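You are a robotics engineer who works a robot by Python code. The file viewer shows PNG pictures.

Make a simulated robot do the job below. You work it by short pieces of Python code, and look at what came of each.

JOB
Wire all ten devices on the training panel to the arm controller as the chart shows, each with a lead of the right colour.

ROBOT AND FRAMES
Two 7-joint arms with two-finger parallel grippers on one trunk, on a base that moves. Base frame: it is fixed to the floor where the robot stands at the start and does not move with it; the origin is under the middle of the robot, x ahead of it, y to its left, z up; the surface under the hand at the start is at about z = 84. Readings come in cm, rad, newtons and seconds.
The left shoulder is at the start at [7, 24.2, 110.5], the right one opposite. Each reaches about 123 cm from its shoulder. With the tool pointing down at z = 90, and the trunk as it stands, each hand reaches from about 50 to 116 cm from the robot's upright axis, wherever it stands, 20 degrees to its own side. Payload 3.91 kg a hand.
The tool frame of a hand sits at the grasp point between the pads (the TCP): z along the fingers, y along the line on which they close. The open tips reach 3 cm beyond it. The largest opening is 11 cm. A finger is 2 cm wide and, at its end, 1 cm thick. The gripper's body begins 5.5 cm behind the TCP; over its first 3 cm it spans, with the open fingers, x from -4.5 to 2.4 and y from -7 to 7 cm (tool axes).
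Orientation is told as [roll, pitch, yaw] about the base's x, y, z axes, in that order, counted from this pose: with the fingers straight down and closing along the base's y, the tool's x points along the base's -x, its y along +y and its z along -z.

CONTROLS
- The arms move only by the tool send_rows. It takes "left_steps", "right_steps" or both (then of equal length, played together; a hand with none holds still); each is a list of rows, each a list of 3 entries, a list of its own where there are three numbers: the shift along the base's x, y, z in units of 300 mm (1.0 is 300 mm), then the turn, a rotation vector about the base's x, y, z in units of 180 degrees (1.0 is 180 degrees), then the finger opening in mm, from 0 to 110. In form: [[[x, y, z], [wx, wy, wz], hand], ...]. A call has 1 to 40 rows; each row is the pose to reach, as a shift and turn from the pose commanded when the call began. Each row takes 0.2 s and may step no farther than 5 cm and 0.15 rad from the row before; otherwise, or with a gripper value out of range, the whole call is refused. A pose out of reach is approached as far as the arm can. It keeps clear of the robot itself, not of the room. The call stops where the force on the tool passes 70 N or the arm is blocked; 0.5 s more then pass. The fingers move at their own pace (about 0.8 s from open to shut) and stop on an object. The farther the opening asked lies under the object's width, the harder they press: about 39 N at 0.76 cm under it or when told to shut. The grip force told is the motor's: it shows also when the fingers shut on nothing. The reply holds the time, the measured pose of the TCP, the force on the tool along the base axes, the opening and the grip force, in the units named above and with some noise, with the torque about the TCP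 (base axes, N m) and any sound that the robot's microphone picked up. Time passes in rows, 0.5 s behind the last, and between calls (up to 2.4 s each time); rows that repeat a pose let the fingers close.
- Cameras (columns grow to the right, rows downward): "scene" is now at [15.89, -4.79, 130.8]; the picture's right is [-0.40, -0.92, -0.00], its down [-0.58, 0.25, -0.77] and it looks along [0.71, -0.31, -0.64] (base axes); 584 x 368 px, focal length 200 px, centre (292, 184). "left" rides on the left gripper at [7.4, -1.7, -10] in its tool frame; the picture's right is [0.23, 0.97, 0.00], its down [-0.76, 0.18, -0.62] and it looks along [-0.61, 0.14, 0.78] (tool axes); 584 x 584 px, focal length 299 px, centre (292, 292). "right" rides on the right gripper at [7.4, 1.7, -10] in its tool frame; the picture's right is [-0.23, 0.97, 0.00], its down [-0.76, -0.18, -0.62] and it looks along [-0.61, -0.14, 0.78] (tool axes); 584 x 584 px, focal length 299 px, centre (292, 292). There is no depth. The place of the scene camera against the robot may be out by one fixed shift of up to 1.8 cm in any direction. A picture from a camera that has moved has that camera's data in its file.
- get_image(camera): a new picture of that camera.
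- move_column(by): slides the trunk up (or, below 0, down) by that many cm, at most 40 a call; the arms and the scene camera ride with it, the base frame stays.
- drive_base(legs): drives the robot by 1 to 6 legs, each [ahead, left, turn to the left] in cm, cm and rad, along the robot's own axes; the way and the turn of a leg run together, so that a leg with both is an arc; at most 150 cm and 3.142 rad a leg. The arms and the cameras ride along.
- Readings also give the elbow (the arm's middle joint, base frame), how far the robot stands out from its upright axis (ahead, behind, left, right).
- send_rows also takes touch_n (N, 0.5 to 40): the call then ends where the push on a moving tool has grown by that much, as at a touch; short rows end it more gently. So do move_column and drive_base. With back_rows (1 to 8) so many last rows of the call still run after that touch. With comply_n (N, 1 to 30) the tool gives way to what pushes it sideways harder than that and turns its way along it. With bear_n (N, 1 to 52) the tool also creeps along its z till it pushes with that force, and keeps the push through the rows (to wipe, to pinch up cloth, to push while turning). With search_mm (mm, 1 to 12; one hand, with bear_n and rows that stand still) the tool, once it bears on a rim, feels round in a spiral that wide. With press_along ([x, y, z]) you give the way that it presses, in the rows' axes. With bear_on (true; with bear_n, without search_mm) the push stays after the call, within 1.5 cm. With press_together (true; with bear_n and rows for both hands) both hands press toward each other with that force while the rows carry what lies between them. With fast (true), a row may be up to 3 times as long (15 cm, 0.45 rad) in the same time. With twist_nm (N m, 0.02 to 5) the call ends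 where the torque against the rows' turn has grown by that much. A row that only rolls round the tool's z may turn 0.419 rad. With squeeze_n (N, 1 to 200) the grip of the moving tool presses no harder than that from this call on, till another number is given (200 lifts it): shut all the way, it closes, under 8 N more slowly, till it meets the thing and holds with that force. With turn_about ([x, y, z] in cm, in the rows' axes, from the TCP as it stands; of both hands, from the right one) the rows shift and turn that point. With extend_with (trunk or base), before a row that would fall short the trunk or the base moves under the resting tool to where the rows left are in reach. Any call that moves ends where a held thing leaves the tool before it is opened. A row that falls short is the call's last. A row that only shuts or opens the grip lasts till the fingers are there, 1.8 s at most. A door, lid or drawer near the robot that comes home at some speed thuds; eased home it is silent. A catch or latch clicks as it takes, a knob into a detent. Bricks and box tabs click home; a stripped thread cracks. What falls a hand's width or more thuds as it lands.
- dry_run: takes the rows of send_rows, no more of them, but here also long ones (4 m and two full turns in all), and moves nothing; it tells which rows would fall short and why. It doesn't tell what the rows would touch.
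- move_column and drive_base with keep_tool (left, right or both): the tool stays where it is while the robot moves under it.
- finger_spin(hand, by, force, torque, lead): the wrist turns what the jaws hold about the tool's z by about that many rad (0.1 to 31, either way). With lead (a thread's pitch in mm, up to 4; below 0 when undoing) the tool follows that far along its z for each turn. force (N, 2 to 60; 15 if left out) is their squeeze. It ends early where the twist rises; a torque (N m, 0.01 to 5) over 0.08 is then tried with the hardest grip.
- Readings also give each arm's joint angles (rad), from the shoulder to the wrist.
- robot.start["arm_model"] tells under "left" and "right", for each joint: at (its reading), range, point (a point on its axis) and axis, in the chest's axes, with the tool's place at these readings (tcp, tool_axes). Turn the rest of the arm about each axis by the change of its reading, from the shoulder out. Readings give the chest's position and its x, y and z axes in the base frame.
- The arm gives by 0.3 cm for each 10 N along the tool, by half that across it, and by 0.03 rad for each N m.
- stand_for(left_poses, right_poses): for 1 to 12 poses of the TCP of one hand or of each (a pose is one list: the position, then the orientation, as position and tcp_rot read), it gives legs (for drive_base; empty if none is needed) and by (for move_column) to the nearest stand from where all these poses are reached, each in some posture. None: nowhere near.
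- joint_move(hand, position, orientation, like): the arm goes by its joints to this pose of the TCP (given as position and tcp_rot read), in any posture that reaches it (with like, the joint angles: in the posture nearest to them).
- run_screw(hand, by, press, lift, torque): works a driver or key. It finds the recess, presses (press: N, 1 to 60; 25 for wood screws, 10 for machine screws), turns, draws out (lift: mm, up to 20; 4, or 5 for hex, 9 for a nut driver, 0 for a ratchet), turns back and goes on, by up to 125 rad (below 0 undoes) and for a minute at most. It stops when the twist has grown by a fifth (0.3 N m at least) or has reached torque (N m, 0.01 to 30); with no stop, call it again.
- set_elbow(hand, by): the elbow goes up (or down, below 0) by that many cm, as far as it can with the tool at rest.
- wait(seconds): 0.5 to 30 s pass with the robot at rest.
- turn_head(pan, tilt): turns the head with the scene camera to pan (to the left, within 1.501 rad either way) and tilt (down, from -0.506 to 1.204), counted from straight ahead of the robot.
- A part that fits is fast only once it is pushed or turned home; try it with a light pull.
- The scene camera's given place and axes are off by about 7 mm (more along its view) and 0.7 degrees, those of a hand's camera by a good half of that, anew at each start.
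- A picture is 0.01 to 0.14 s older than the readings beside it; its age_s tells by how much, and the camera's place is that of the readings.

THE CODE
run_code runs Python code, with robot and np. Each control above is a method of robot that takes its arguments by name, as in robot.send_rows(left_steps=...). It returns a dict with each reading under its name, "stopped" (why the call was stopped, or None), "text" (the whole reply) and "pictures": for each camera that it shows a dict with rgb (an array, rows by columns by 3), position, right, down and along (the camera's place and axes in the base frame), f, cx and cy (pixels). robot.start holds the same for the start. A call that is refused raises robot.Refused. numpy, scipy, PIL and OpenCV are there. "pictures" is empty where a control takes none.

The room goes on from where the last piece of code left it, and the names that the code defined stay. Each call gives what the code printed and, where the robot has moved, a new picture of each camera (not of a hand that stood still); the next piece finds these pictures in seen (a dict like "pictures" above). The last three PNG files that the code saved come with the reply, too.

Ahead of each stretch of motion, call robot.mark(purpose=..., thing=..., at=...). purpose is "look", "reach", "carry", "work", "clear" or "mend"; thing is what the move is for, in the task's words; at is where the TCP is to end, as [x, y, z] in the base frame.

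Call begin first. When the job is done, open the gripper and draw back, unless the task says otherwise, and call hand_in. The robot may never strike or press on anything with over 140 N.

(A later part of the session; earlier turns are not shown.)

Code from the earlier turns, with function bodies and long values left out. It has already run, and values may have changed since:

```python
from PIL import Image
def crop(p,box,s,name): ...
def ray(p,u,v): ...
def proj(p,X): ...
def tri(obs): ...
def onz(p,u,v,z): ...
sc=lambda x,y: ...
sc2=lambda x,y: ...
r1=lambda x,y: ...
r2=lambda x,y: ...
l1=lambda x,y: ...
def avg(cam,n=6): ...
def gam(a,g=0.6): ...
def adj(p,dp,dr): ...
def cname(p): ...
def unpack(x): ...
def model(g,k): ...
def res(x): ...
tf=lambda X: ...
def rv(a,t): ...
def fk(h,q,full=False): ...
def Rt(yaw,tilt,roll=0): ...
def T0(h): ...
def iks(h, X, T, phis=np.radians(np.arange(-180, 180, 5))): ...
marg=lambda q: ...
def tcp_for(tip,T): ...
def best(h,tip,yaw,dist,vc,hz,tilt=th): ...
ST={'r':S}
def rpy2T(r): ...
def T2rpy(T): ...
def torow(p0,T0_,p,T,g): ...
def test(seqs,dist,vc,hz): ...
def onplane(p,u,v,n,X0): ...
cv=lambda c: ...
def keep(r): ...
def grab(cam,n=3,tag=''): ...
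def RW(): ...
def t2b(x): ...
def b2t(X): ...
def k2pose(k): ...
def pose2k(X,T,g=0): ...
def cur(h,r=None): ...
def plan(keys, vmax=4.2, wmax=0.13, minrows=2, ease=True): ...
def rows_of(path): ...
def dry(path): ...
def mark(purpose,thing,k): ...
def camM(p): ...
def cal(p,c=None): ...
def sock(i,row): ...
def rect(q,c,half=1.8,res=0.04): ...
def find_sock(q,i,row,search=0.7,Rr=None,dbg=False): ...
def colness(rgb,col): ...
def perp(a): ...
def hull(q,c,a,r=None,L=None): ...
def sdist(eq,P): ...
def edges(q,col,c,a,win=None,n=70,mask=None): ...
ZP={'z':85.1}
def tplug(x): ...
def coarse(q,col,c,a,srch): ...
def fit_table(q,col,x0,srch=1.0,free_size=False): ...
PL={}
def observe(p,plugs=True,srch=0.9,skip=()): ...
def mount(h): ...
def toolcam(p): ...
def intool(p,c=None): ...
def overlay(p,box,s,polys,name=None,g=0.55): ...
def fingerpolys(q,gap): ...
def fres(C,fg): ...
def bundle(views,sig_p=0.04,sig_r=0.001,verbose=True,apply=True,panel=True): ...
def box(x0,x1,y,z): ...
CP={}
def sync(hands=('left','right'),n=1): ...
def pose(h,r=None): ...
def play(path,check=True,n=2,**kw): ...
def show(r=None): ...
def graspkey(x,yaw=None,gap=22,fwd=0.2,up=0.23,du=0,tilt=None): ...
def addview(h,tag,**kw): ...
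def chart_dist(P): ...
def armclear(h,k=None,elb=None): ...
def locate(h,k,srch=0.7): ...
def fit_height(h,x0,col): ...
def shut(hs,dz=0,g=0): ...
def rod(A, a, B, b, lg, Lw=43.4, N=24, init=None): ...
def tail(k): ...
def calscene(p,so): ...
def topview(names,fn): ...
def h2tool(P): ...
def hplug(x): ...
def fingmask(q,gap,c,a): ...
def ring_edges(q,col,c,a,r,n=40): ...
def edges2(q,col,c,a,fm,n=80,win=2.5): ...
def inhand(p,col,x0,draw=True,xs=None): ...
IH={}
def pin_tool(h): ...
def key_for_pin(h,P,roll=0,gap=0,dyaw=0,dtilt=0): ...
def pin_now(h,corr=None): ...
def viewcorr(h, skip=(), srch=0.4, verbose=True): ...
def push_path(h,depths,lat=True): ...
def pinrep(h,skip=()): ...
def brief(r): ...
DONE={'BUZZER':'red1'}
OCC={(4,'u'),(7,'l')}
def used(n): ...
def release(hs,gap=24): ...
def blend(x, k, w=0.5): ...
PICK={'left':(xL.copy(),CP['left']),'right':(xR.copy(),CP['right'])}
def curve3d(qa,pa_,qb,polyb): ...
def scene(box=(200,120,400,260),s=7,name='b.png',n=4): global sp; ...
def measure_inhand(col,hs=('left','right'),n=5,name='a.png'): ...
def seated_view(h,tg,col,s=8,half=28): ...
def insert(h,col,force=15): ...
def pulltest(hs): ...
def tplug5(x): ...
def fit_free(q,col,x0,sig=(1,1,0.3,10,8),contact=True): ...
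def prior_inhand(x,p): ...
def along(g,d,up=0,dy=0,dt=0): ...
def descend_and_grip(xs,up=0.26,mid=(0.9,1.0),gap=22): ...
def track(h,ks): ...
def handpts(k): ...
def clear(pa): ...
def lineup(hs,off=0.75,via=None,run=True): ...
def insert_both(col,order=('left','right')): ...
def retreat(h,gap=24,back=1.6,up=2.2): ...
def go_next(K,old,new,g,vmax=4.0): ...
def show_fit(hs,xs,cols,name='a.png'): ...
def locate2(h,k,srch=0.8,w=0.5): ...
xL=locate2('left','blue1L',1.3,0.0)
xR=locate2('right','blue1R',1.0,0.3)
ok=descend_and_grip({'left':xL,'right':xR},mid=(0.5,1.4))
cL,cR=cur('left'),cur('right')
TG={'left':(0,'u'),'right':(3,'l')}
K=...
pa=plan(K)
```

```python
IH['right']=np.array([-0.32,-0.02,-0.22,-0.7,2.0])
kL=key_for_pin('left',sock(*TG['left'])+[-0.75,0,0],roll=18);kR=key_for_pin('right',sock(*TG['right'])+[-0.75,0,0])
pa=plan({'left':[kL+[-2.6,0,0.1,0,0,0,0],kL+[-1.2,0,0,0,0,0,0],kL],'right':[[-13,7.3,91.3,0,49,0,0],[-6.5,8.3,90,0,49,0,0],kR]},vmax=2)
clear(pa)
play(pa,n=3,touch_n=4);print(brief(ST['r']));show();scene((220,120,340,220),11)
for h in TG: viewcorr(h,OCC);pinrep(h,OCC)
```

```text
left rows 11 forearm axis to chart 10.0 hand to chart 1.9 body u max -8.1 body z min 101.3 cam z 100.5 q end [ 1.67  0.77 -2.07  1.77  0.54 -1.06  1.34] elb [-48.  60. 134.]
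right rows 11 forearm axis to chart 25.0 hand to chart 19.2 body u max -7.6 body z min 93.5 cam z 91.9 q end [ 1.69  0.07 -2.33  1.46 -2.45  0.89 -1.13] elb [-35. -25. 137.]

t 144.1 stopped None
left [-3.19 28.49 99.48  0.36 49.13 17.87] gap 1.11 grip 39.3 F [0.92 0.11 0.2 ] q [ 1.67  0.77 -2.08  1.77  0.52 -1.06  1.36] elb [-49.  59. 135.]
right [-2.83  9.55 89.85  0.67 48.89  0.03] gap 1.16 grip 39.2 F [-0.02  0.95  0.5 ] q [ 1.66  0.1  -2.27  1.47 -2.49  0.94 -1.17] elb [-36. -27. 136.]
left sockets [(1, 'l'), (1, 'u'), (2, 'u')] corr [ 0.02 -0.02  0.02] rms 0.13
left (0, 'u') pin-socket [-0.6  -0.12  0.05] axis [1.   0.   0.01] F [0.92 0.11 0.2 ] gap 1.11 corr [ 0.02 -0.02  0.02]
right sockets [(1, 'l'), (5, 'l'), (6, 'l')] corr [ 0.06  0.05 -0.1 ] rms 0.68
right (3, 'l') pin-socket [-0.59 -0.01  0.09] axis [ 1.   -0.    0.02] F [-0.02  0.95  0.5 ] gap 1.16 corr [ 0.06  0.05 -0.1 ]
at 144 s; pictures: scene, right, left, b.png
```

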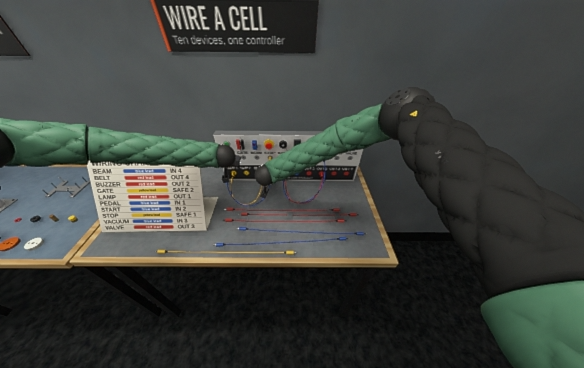

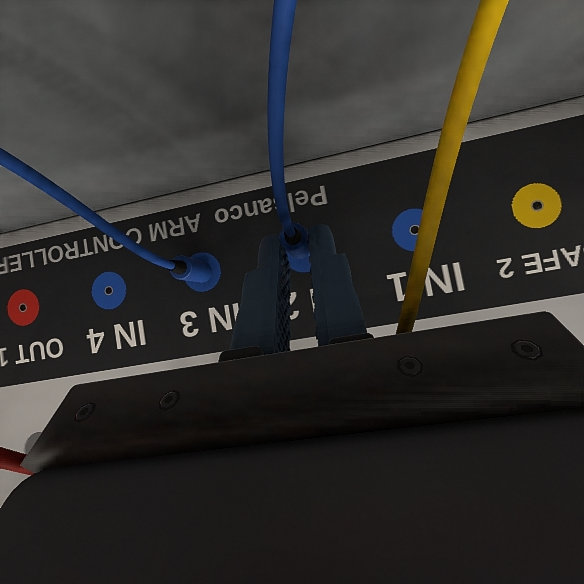

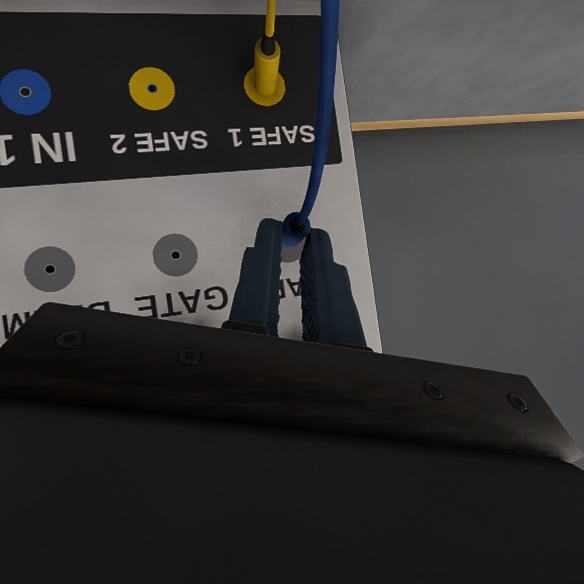

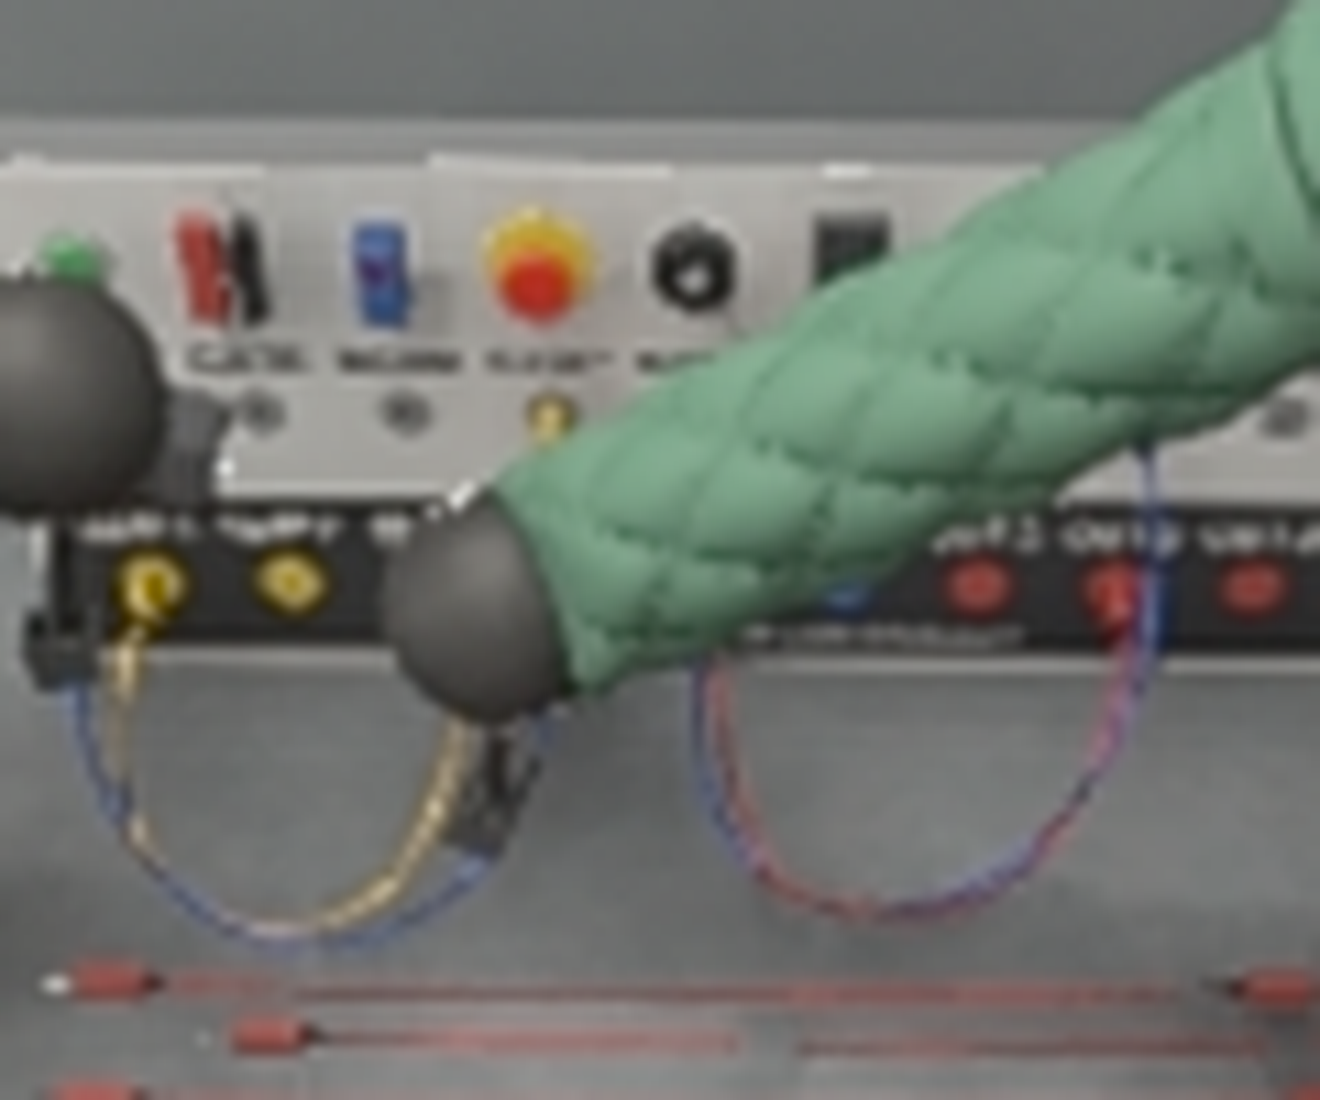

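```python
print(insert_both('b',('right','left')));scene((220,120,340,220),11)
_,im=inhand(CP['left'],'b',prior_inhand(*PICK['left']));Image.fromarray(im).save('a.png')
```

```text
right (3, 'l') pin-socket [-0.59 -0.01  0.09] axis [ 1.   -0.    0.02] F [-0.02  0.95  0.5 ] gap 1.16 corr [ 0.06  0.05 -0.1 ]
heard: snap | stopped in row 9 (right hand): the force on the tool changed by as much as was asked; the comman
right (3, 'l') pin-socket [1.05 0.04 0.07] axis [ 1.   -0.    0.02] F [-2.64  1.19  1.  ] gap 1.15 corr [ 0.    0.02 -0.06]
left (0, 'u') pin-socket [-0.58 -0.12  0.04] axis [1.   0.   0.01] F [-1.25  0.83  0.2 ] gap 1.11 corr [ 0.03 -0.03 -0.  ]
heard: snap | stopped in row 9 (left hand): the force on the tool changed by as much as was asked; the command
left (0, 'u') pin-socket [ 1.04 -0.    0.03] axis [1.   0.   0.01] F [-2.75 -0.01  0.5 ] gap 1.11 corr [-0.01  0.06 -0.02]
pull: stopped in row 2 (right hand): the force on the tool changed by as much as was asked; the commanded pose now l
   right moved 0.00 F [ 1.82 -0.95 -0.5 ]
   left moved -0.01 F [2.56 0.26 0.4 ]
right (3, 'l') pin-socket [ 1.09 -0.    0.06] axis [ 1.   -0.    0.02] F [ 1.82 -0.95 -0.5 ] gap 1.15 corr [ 0.05 -0.02 -0.08]
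left (0, 'u') pin-socket [ 1.04 -0.    0.03] axis [1.   0.   0.01] F [2.56 0.26 0.4 ] gap 1.11 corr [-0.    0.06 -0.02]
True
left inhand [ 0.07 -0.03 -0.5  -0.53  3.21] prior [ 0.08  0.   -0.47  0.    0.23] bias 0.29 rs 0.37 n 41 29 rms 0.56 pin tip [ 2.67 -0.05 -0.36]
at 150 s; pictures: scene, right, left, b.png, a.png
```

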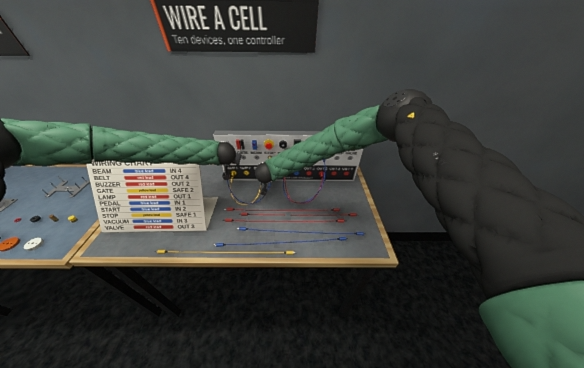

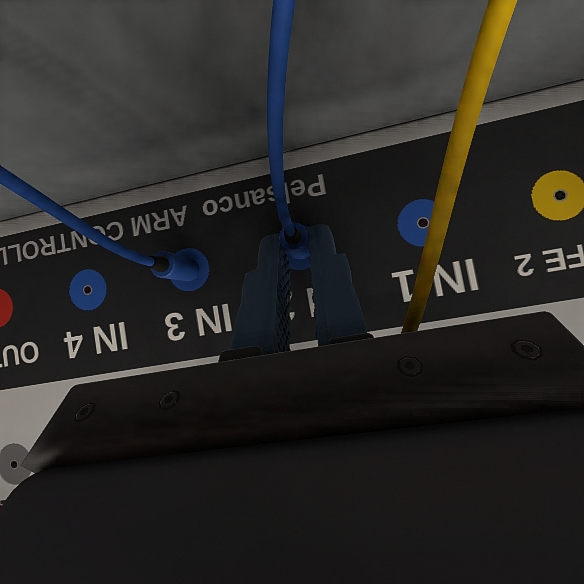

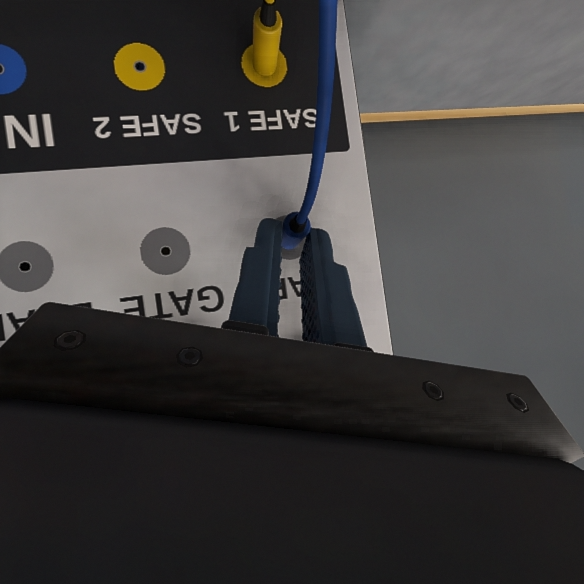

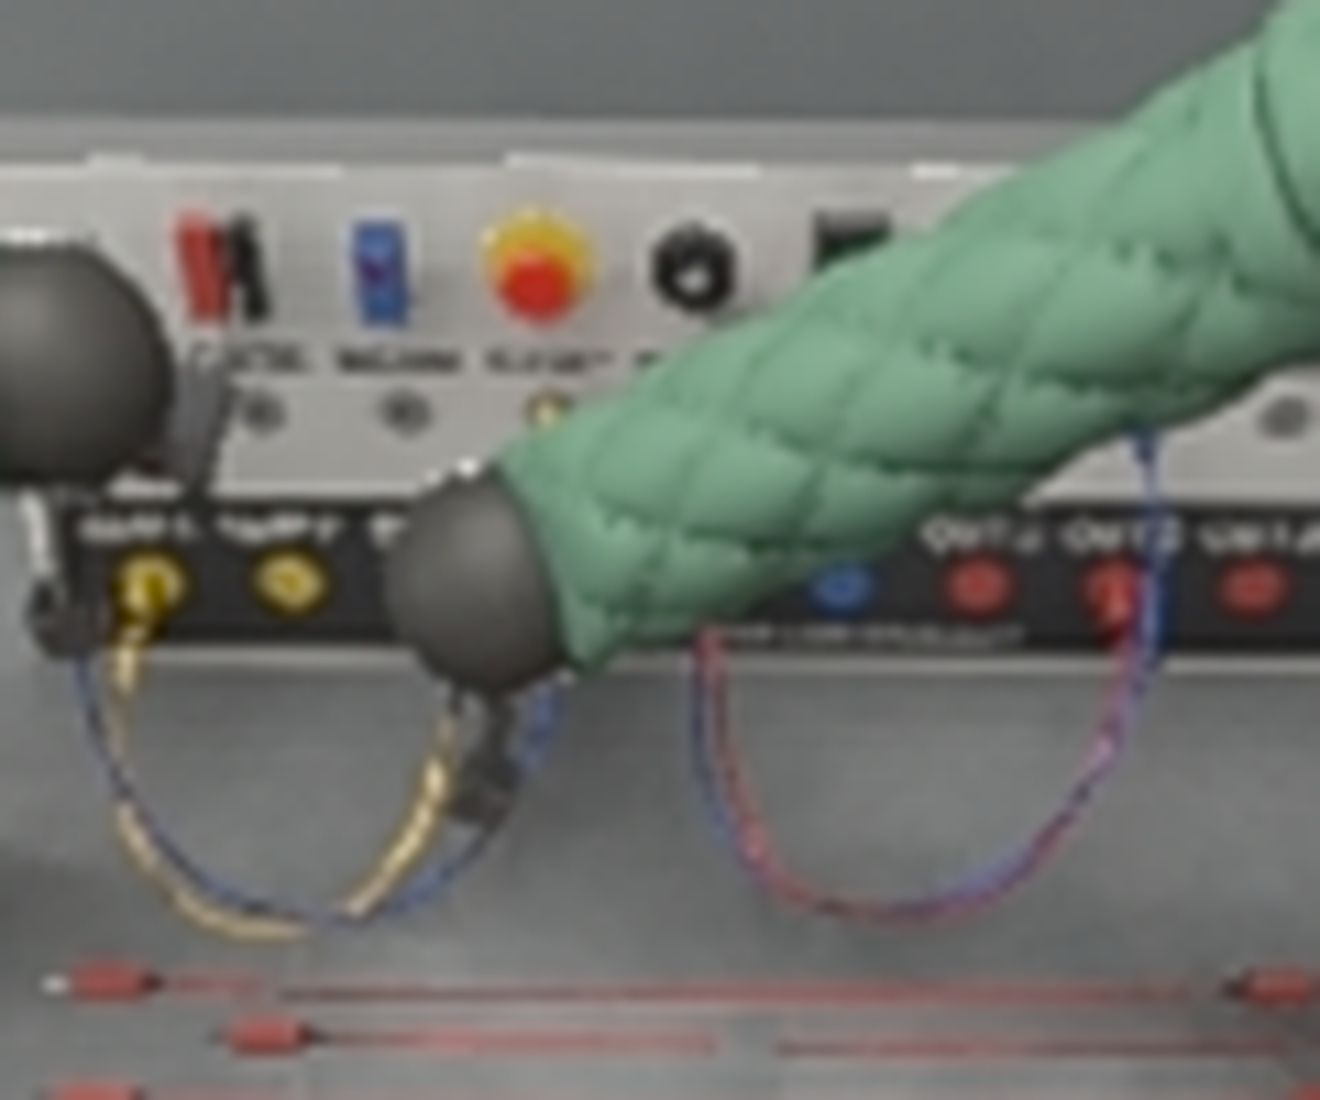

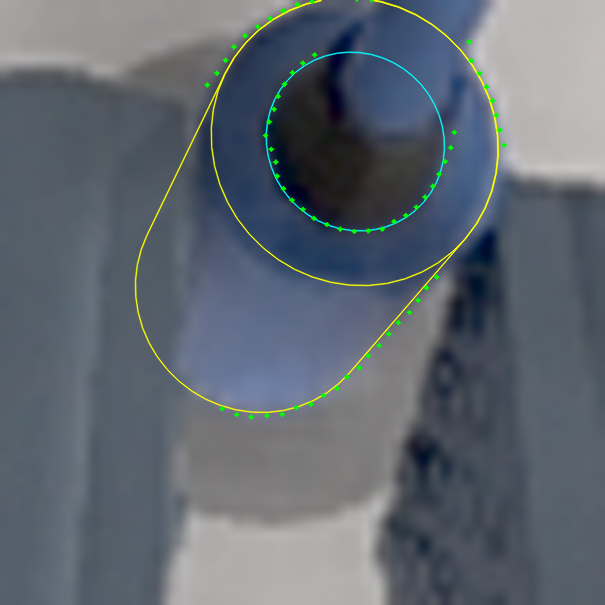

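```python
DONE['START']='blue1';used('blue1')
gL=graspkey(PL['r2L']);gR=graspkey(PL['r2R'])
K={'left':[retreat('left',back=1.8,up=1.8),[-9,26.5,105,12,48,12,24],[-15,26.5,103,45,47,4,22],[-20,27,95,82,47,0,22],along(gL,0,4.5,0,-3)],
   'right':[retreat('right',back=2.6,up=2.0),[-13,7.5,98,-3,48,0,24],[-21,-6,102,-40,47,0,22],[-21.5,-19,96,-80,47,0,22],along(gR,0,4.5,0,-3)]}
pa=plan(K);clear(pa);t=dry(pa);print(t)
if 'every' in t:
    go_next(K,'blue lead','red lead',gL,3.5);scene((180,120,380,250),7)
    xL=locate2('left','r2L');xR=locate2('right','r2R');show_fit(['left','right'],[xL,xR],'r')
```

```text
left rows 18 forearm axis to chart 10.6 hand to chart 3.8 body u max -7.6 body z min 93.5 cam z 92.1 q end [ 1.36  0.6  -1.81  1.67  0.99 -1.98  2.68] elb [-43.  52. 122.]
right rows 18 forearm axis to chart 24.9 hand to chart 19.2 body u max -7.7 body z min 93.5 cam z 92.1 q end [ 1.61  0.4  -2.19  1.64 -1.83  1.75 -0.29] elb [-38. -42. 133.]
every row is in reach

t 155.4 stopped None
left [-20.09  27.23  89.57  90.03  47.1    0.3 ] gap 2.25 grip 0.1 F [0.06 0.13 1.  ] q [ 1.44  0.58 -1.93  1.66  1.07 -1.92  2.72] elb [-44.  50. 126.]
right [-20.03 -21.37  89.43 -90.13  47.16  -0.17] gap 2.25 grip 0.0 F [ 0.33 -0.63  0.2 ] q [ 1.61  0.4  -2.18  1.63 -1.83  1.76 -0.29] elb [-39. -43. 133.]
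arm clear 14.267554219543301
r2L seen [-20.32  27.07  84.76  89.92   0.68] shift [-0.32  0.07  0.06 -0.08] 92 0.81
r2R seen [-20.17 -20.77  84.77 -90.08   1.34] shift [ 0.05  0.22  0.07 -0.08] 95 0.75
at 155 s; pictures: scene, right, left, b.png, a.png
```

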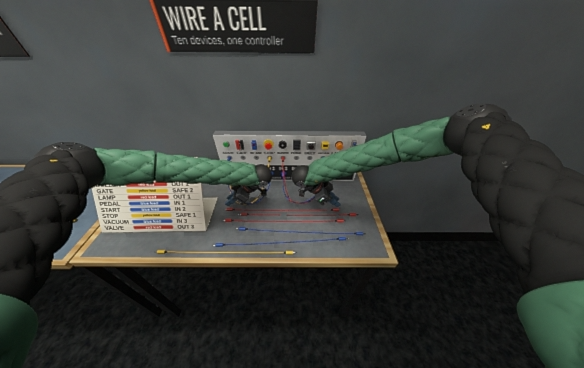

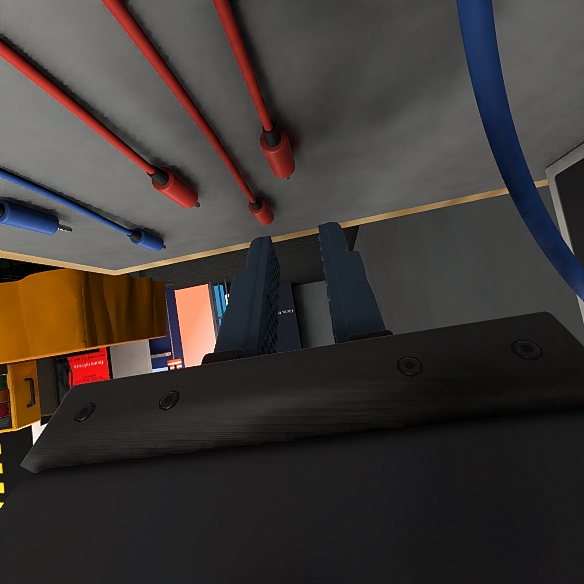

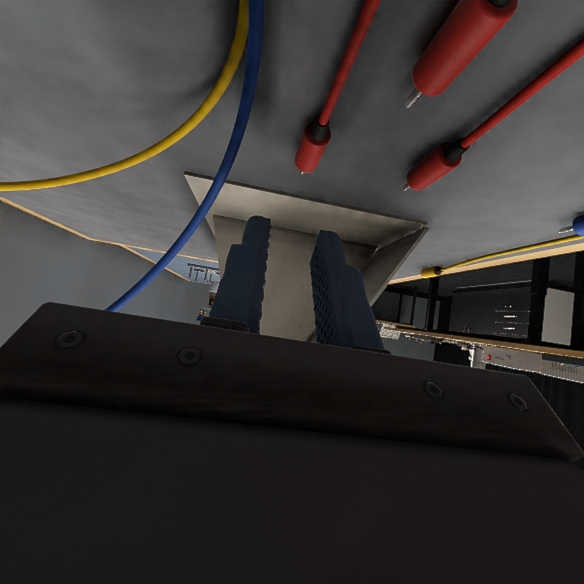

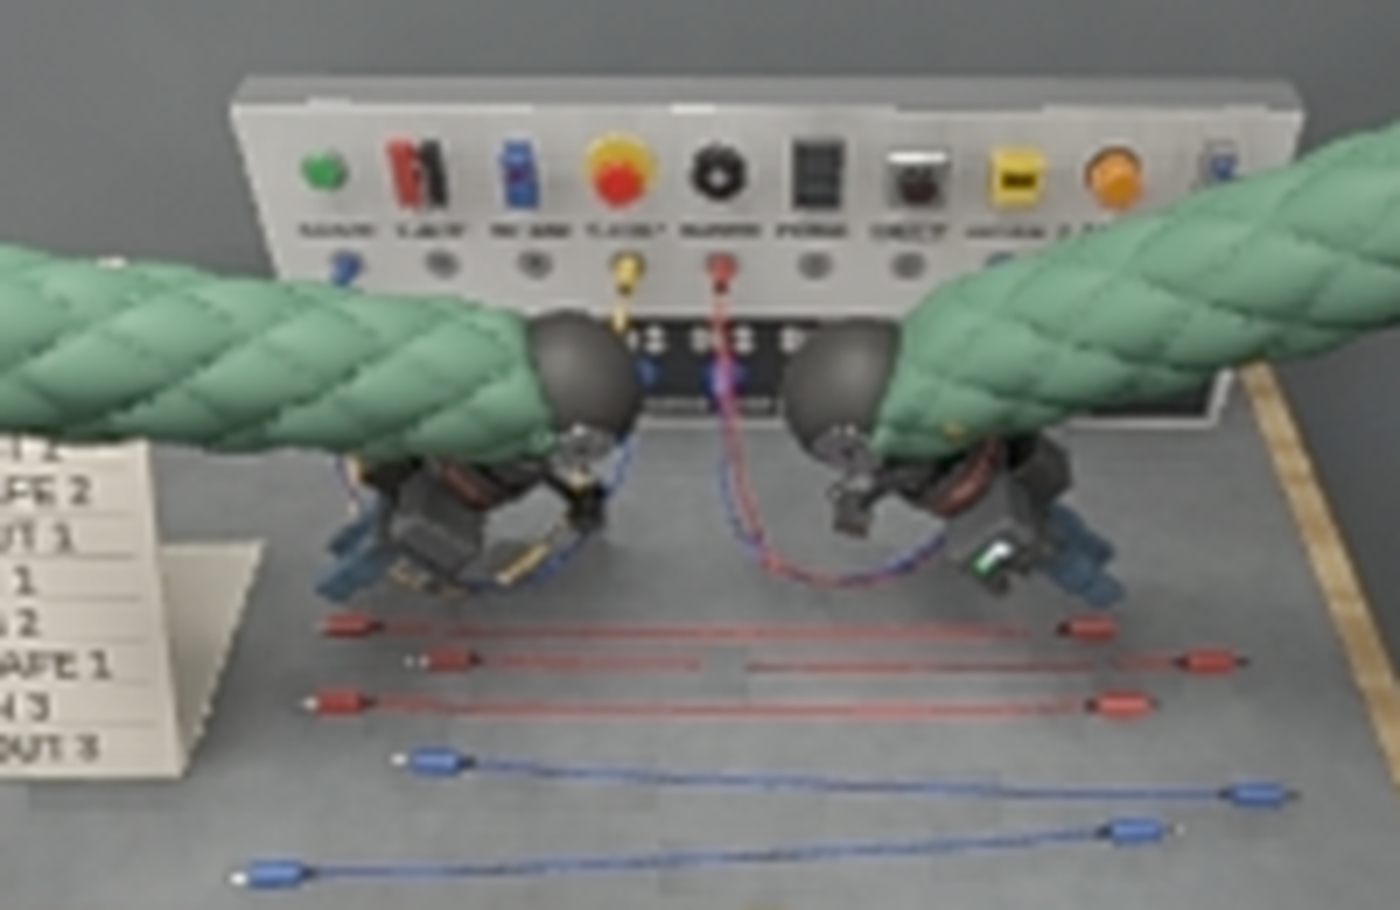

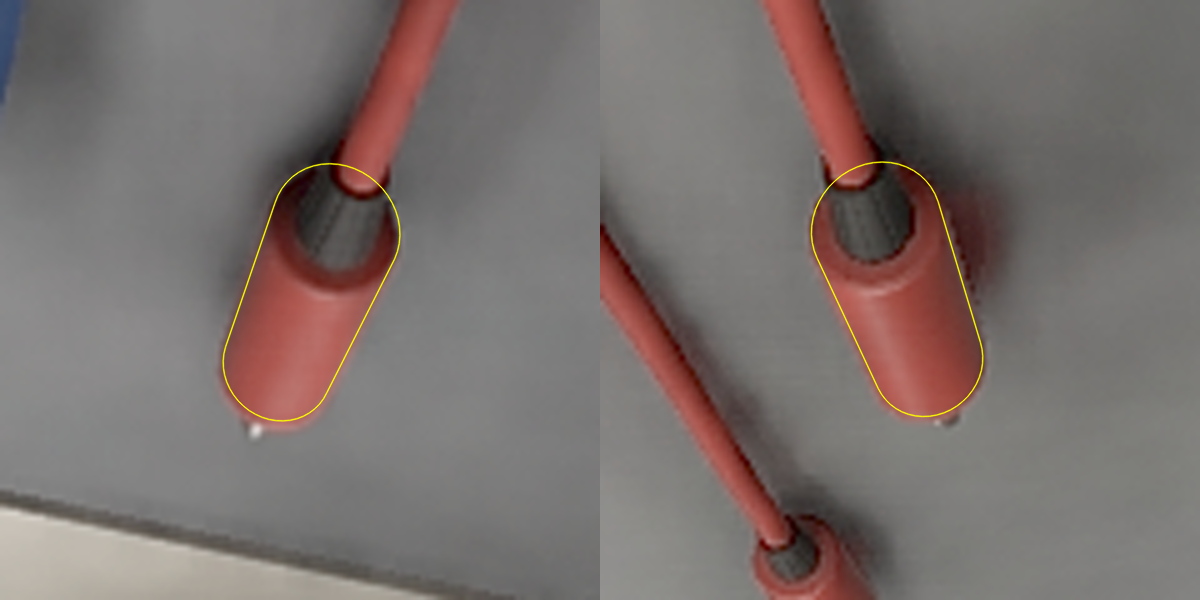

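```python
def descend_and_grip(xs,up=0.24,mid=(0.3,1.4),gap=22):
    g={h:graspkey(x,up=up,gap=gap) for h,x in xs.items()}
    play(plan({h:[along(g[h],*mid),g[h]] for h in g},vmax=1.2,wmax=0.05),touch_n=5,n=2);print(brief(ST['r']))
    er={h:cur(h)[:3]-g[h][:3] for h in g};print('tip-target',er)
    if any(np.abs(e).max()>0.45 for e in er.values()): print('NOT CLOSED');return False
    d={h:np.r_[-0.7*er[h][:2],-0.8*max(er[h][2],0)] for h in g}
    if max(np.abs(v).max() for v in d.values())>0.08:
        pa={h:np.array([np.r_[cur(h)[:6]+np.r_[d[h],0,0,0],gp] for gp in(gap,0)]) for h in g}
    else: pa={h:np.array([np.r_[cur(h)[:6],0]]) for h in g}
    play(pa,check=False)
    for h in g: PICK[h]=(xs[h].copy(),CP[h])
    print({h:(ST['r'][h+'_finger_gap'],np.array(ST['r'][h+'_ft_force'])@RW(),prior_inhand(*PICK[h])) for h in g})
    return all(1.0<ST['r'][h+'_finger_gap']<1.3 for h in g)
ok=descend_and_grip({'left':xL,'right':xR});print(ok)
crop(gam(np.hstack([CP['left']['rgb'][:380],CP['right']['rgb'][:380]])),(0,0,1168,380),1.2,'a.png')
```

```text
tip-target {'left': array([ 0.14, -0.12,  0.09]), 'right': array([ 0.1 , -0.03,  0.1 ])}
{'left': (1.1, array([-0.15, -0.48, -0.1 ]), array([-0.23,  0.  , -0.02,  0.  ,  0.04])), 'right': (1.16, array([ 0.79,  0.17, -0.8 ]), array([-0.19,  0.  , -0.09,  0.  , -0.16]))}
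True
at 159 s; pictures: scene, right, left, a.png
```

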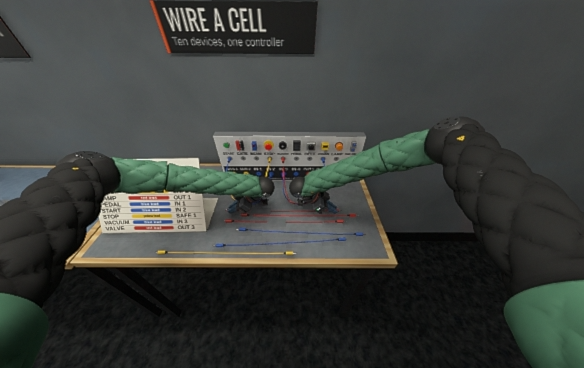

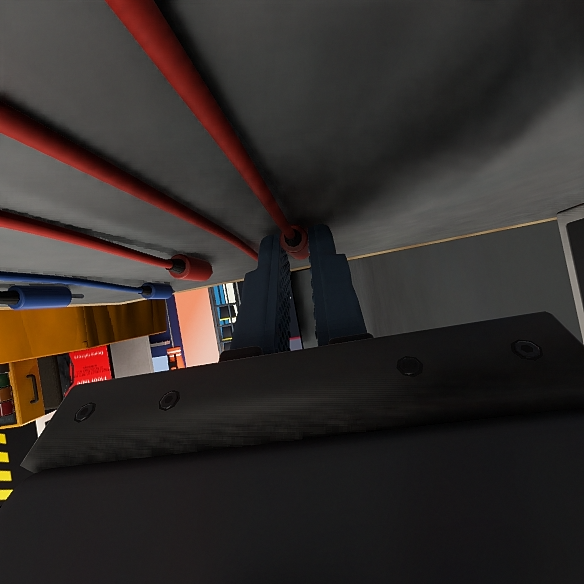

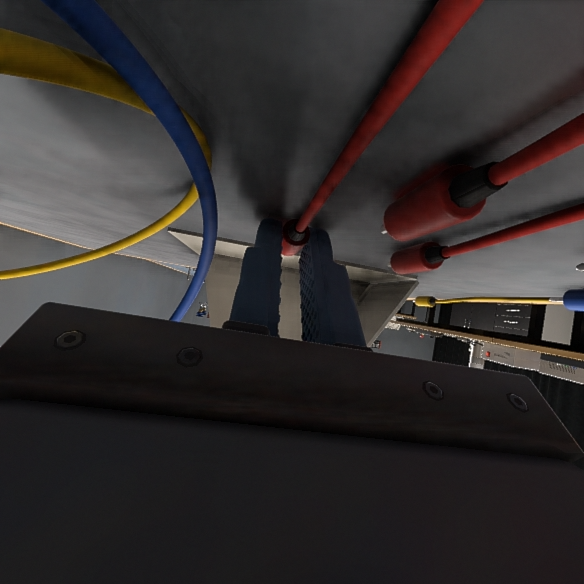

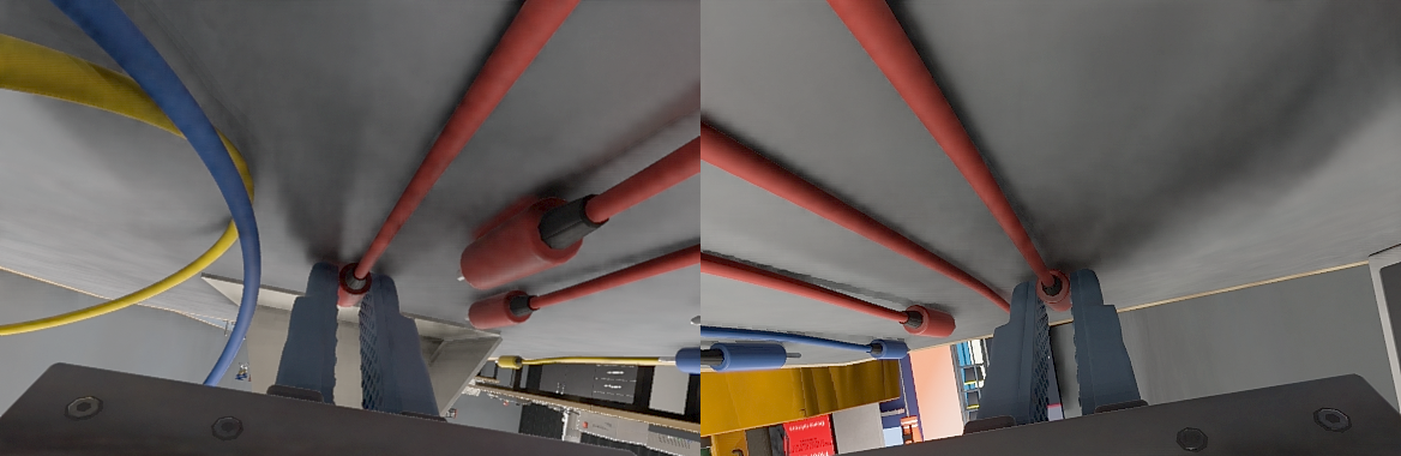

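```python
TG={'left':(8,'l'),'right':(9,'u')};ROLL={'left':0,'right':0}
cL,cR=cur('left'),cur('right')
K={'left':[cL+[-0.8,-0.2,2.5,0,0,0,0],[-22,19,98,60,49,0,0],[-17,-8,103,22,49,0,0],[-11,-21.5,100,3,49,0,0],[-6.5,-22.4,95.3,0,49,0,0]],
   'right':[cR+[-0.8,0.2,2.5,0,0,0,0],[-22,-23,98,-62,49,0,0],[-17,-35,102,-25,49,0,0],[-11,-40,101,-5,49,0,0],[-7.5,-40,100,0,49,0,0]]}
pa=plan(K);clear(pa)
mark('carry','red lead, VALVE to OUT 3',[-3,cv(8),89.7,0,50,0])
play(pa,n=1);print(brief(ST['r']));show();scene((210,120,410,250),7)
measure_inhand('r')
```

```text
left rows 19 forearm axis to chart 13.7 hand to chart 6.6 body u max -11.3 body z min 90.4 cam z 88.6 q end [ 1.55  0.02 -2.    1.41  0.68 -1.16  1.79] elb [-35.  22. 130.]
right rows 19 forearm axis to chart 38.4 hand to chart 39.8 body u max -12.3 body z min 90.4 cam z 88.6 q end [ 2.01  0.87 -2.57  1.83 -2.7   0.58 -1.35] elb [-55. -64. 146.]

t 163.6 stopped None
left [ -6.31 -22.37  95.19  -0.02  49.11   0.01] gap 1.1 grip 38.6 F [ 0.62  0.64 -0.2 ] q [ 1.56  0.03 -2.    1.42  0.67 -1.16  1.8 ] elb [-36.  22. 131.]
right [ -7.26 -40.03 100.18  -0.21  48.52   0.15] gap 1.16 grip 38.7 F [ 0.05 -1.04  0.4 ] q [ 1.71  1.04 -2.09  1.84 -2.56  0.73 -1.75] elb [-60. -70. 136.]
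left inhand [-0.24 -0.02 -0.17 -0.46  4.43] prior [-0.23  0.   -0.02  0.    0.04] bias 0.45 rs 0.38 n 25 31 rms 0.71 pin tip [ 2.35 -0.04  0.03]
right inhand [-0.2  -0.   -0.21  0.29  0.5 ] prior [-0.19  0.   -0.09  0.   -0.16] bias 0.56 rs 0.39 n 36 30 rms 0.50 pin tip [ 2.4   0.01 -0.18]
at 164 s; pictures: scene, right, left, b.png, a.png
```

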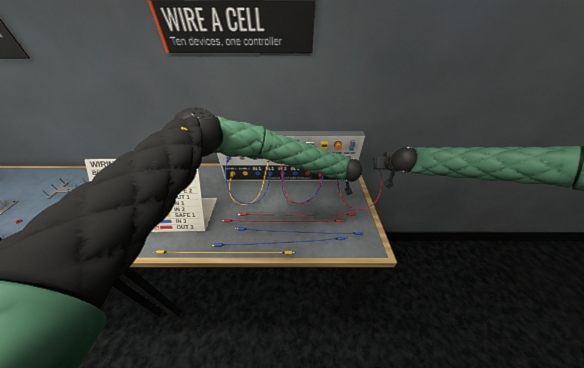

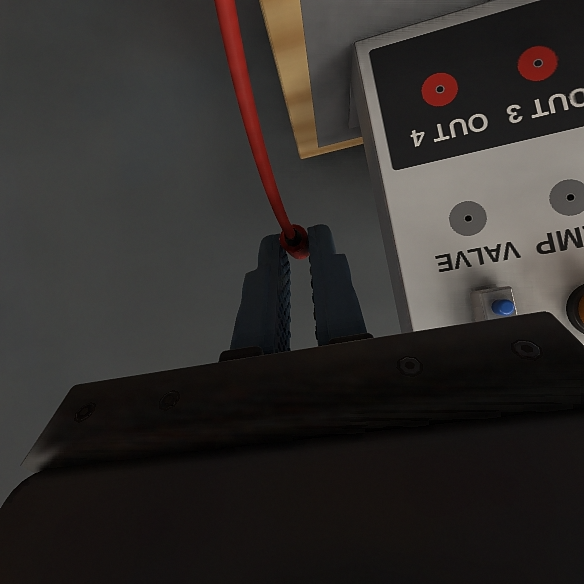

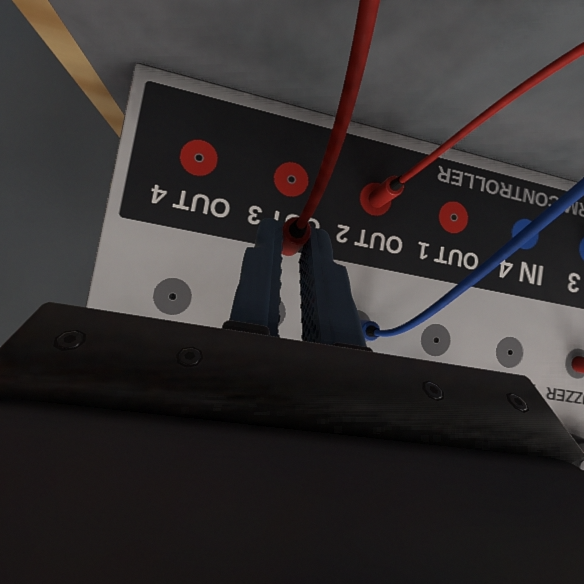

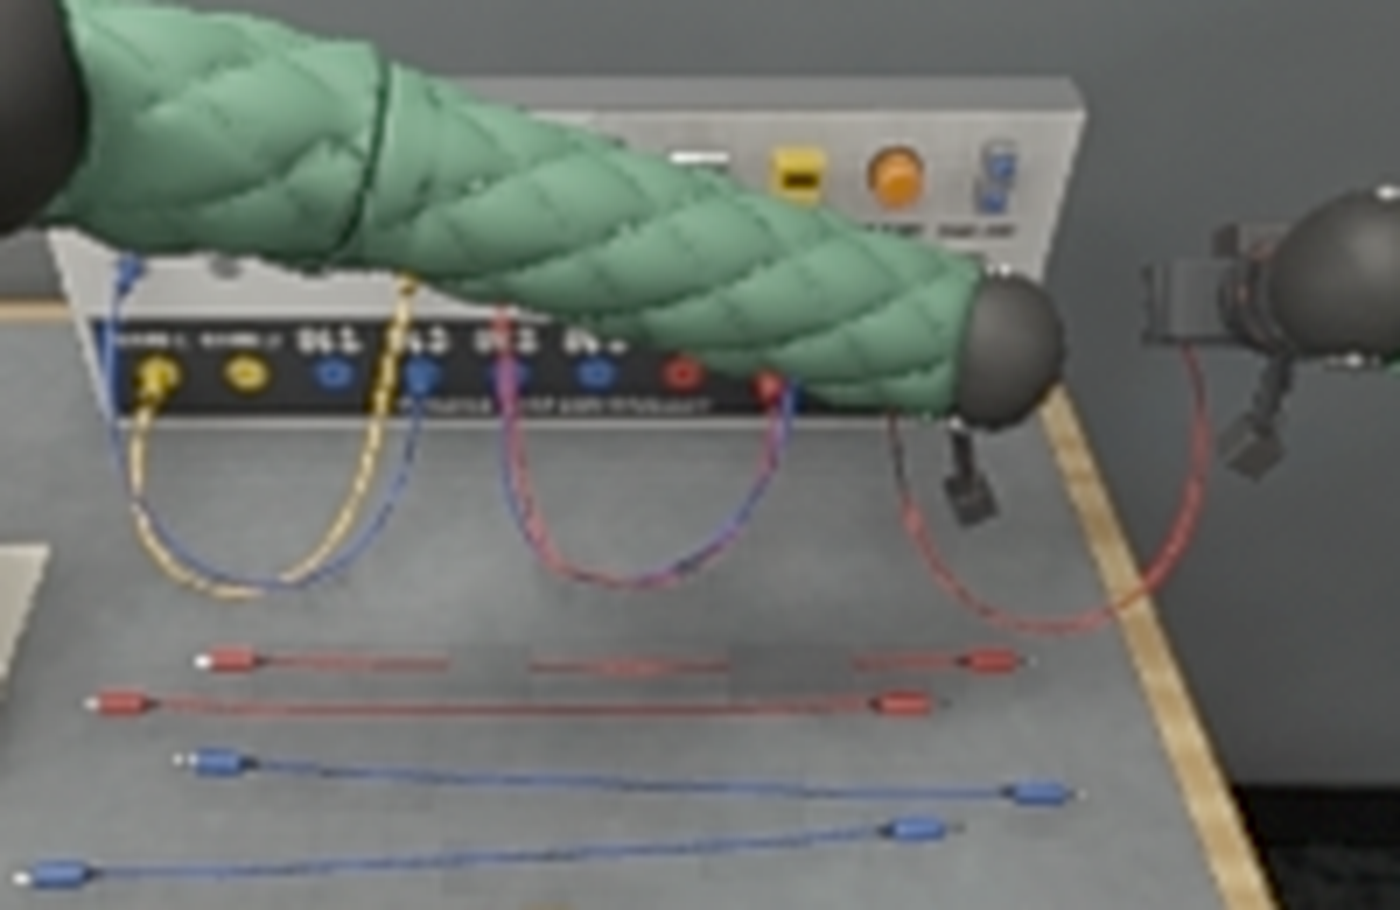

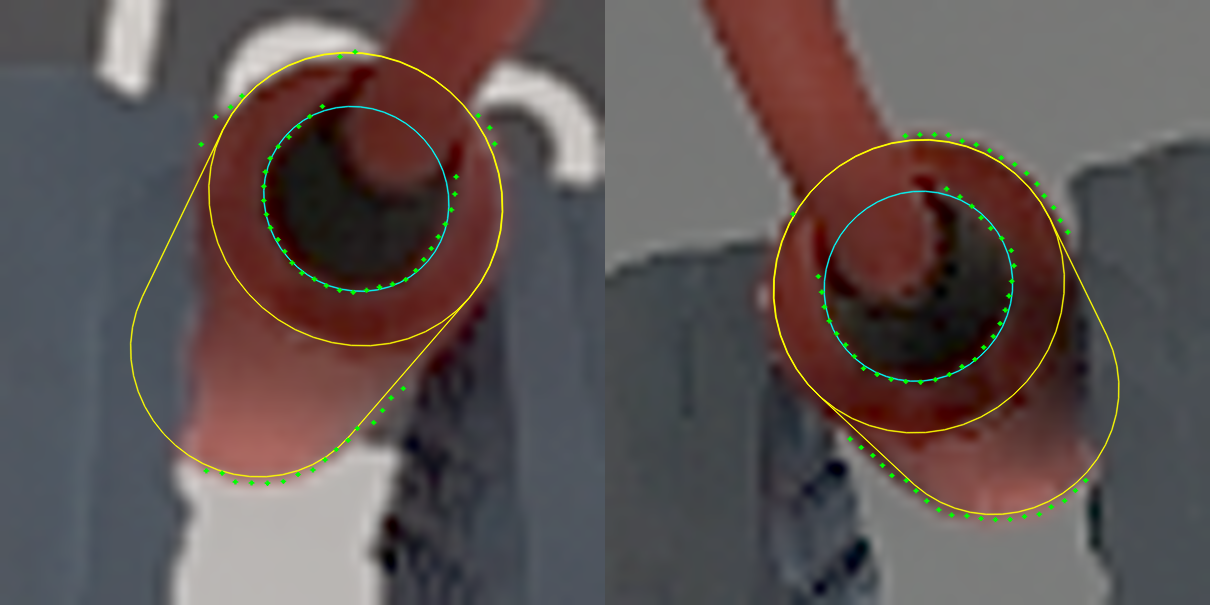

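```python
lineup(['left'])
viewcorr('left',OCC)
print(insert_both('r',('left',)))
```

```text
left (8, 'l') pin-socket [-0.74  0.07  0.18] axis [ 1.   -0.    0.02] F [ 0.26 -0.44 -1.1 ] gap 1.1 corr [0.06 0.03 0.01]
left sockets [(5, 'l'), (6, 'l'), (9, 'l')] corr [0.06 0.03 0.01] rms 0.36
left (8, 'l') pin-socket [-0.74  0.07  0.18] axis [ 1.   -0.    0.02] F [ 0.26 -0.44 -1.1 ] gap 1.1 corr [0.06 0.03 0.01]
heard: snap | stopped in row 9 (left hand): the force on the tool changed by as much as was asked; the command
left (8, 'l') pin-socket [ 1.05 -0.01  0.02] axis [ 1.   -0.    0.02] F [-2.86  0.58  2.2 ] gap 1.11 corr [0.11 0.08 0.06]
pull: stopped in row 2 (left hand): the force on the tool changed by as much as was asked; the commanded pose now li
   left moved -0.00 F [2.36 0.51 0.8 ]
left (8, 'l') pin-socket [ 1.05 -0.01  0.03] axis [ 1.   -0.    0.02] F [2.36 0.51 0.8 ] gap 1.1 corr [0.1  0.09 0.06]
True
at 168 s; pictures: scene, left
```

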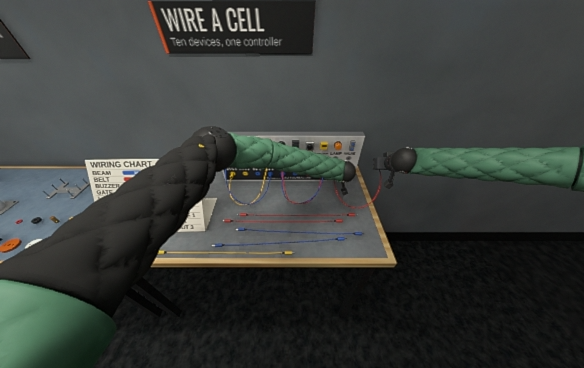

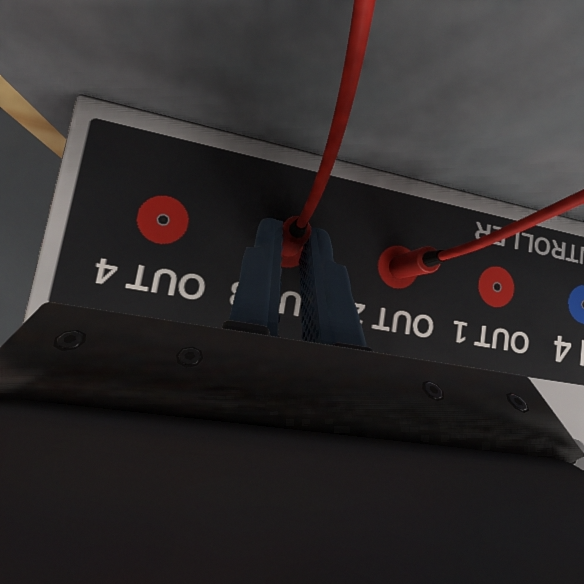

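```python
gL=graspkey(PL['r3L']);kR=key_for_pin('right',sock(9,'u')+[-0.8,0,0]);cR=cur('right')
K={'left':[retreat('left',back=1.8,up=2.4),[-11,-21,100.5,5,48,0,24],[-20,2,102,45,47,0,22],[-23,18,95,82,47,0,22],along(gL,0,4.5,0,-3)],
   'right':[cR+[0,0.05,0,0,0,0,0],cR+[0,0.3,0,0,0,0,0],[-7,-33,99.8,0,49,0,0],kR+[-1.5,-0.2,0,0,0,0,0],kR]}
mark('clear','red lead',K['left'][0]);release(['left'])
pa=plan(K);clear(pa)
mark('carry','red lead, other plug to VALVE',kR)
play(pa,n=3);print(brief(ST['r']));show();scene((210,120,410,250),7)
viewcorr('right',OCC);e=pinrep('right',OCC)
_,im=inhand(CP['right'],'r',prior_inhand(*PICK['right']));Image.fromarray(im).save('a.png')
```

```text
left rows 18 forearm axis to chart 17.3 hand to chart 13.3 body u max -7.2 body z min 93.5 cam z 92.1 q end [ 1.4   0.51 -1.89  1.7   1.1  -1.98  2.81] elb [-41.  47. 123.]
right rows 18 forearm axis to chart 63.2 hand to chart 57.4 body u max -8.0 body z min 102.8 cam z 101.1 q end [ 1.64  0.84 -2.04  1.77 -2.59  0.83 -1.63] elb [-50. -63. 134.]

t 173.2 stopped None
left [-23.08  20.36  89.44  90.09  47.31  -0.05] gap 2.24 grip 0.1 F [ 0.32  0.01 -0.3 ] q [ 1.5   0.47 -2.03  1.69  1.2  -1.89  2.87] elb [-41.  46. 129.]
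right [ -3.19 -28.71  99.25  -0.24  49.83   0.22] gap 1.16 grip 39.1 F [ 0.03  0.22 -0.2 ] q [ 1.62  0.85 -2.02  1.77 -2.62  0.83 -1.63] elb [-52. -63. 134.]
right sockets [(9, 'l'), (8, 'u')] corr [-0.1  -0.04 -0.07] rms 0.52
right (9, 'u') pin-socket [-0.98 -0.01  0.03] axis [1.   0.   0.01] F [ 0.03  0.22 -0.2 ] gap 1.16 corr [-0.1  -0.04 -0.07]
right inhand [-0.19 -0.01 -0.19 -0.03  0.82] prior [-0.19  0.   -0.09  0.   -0.16] bias 0.22 rs 0.38 n 36 29 rms 0.48 pin tip [ 2.41 -0.01 -0.16]
at 173 s; pictures: scene, right, left, b.png, a.png
```

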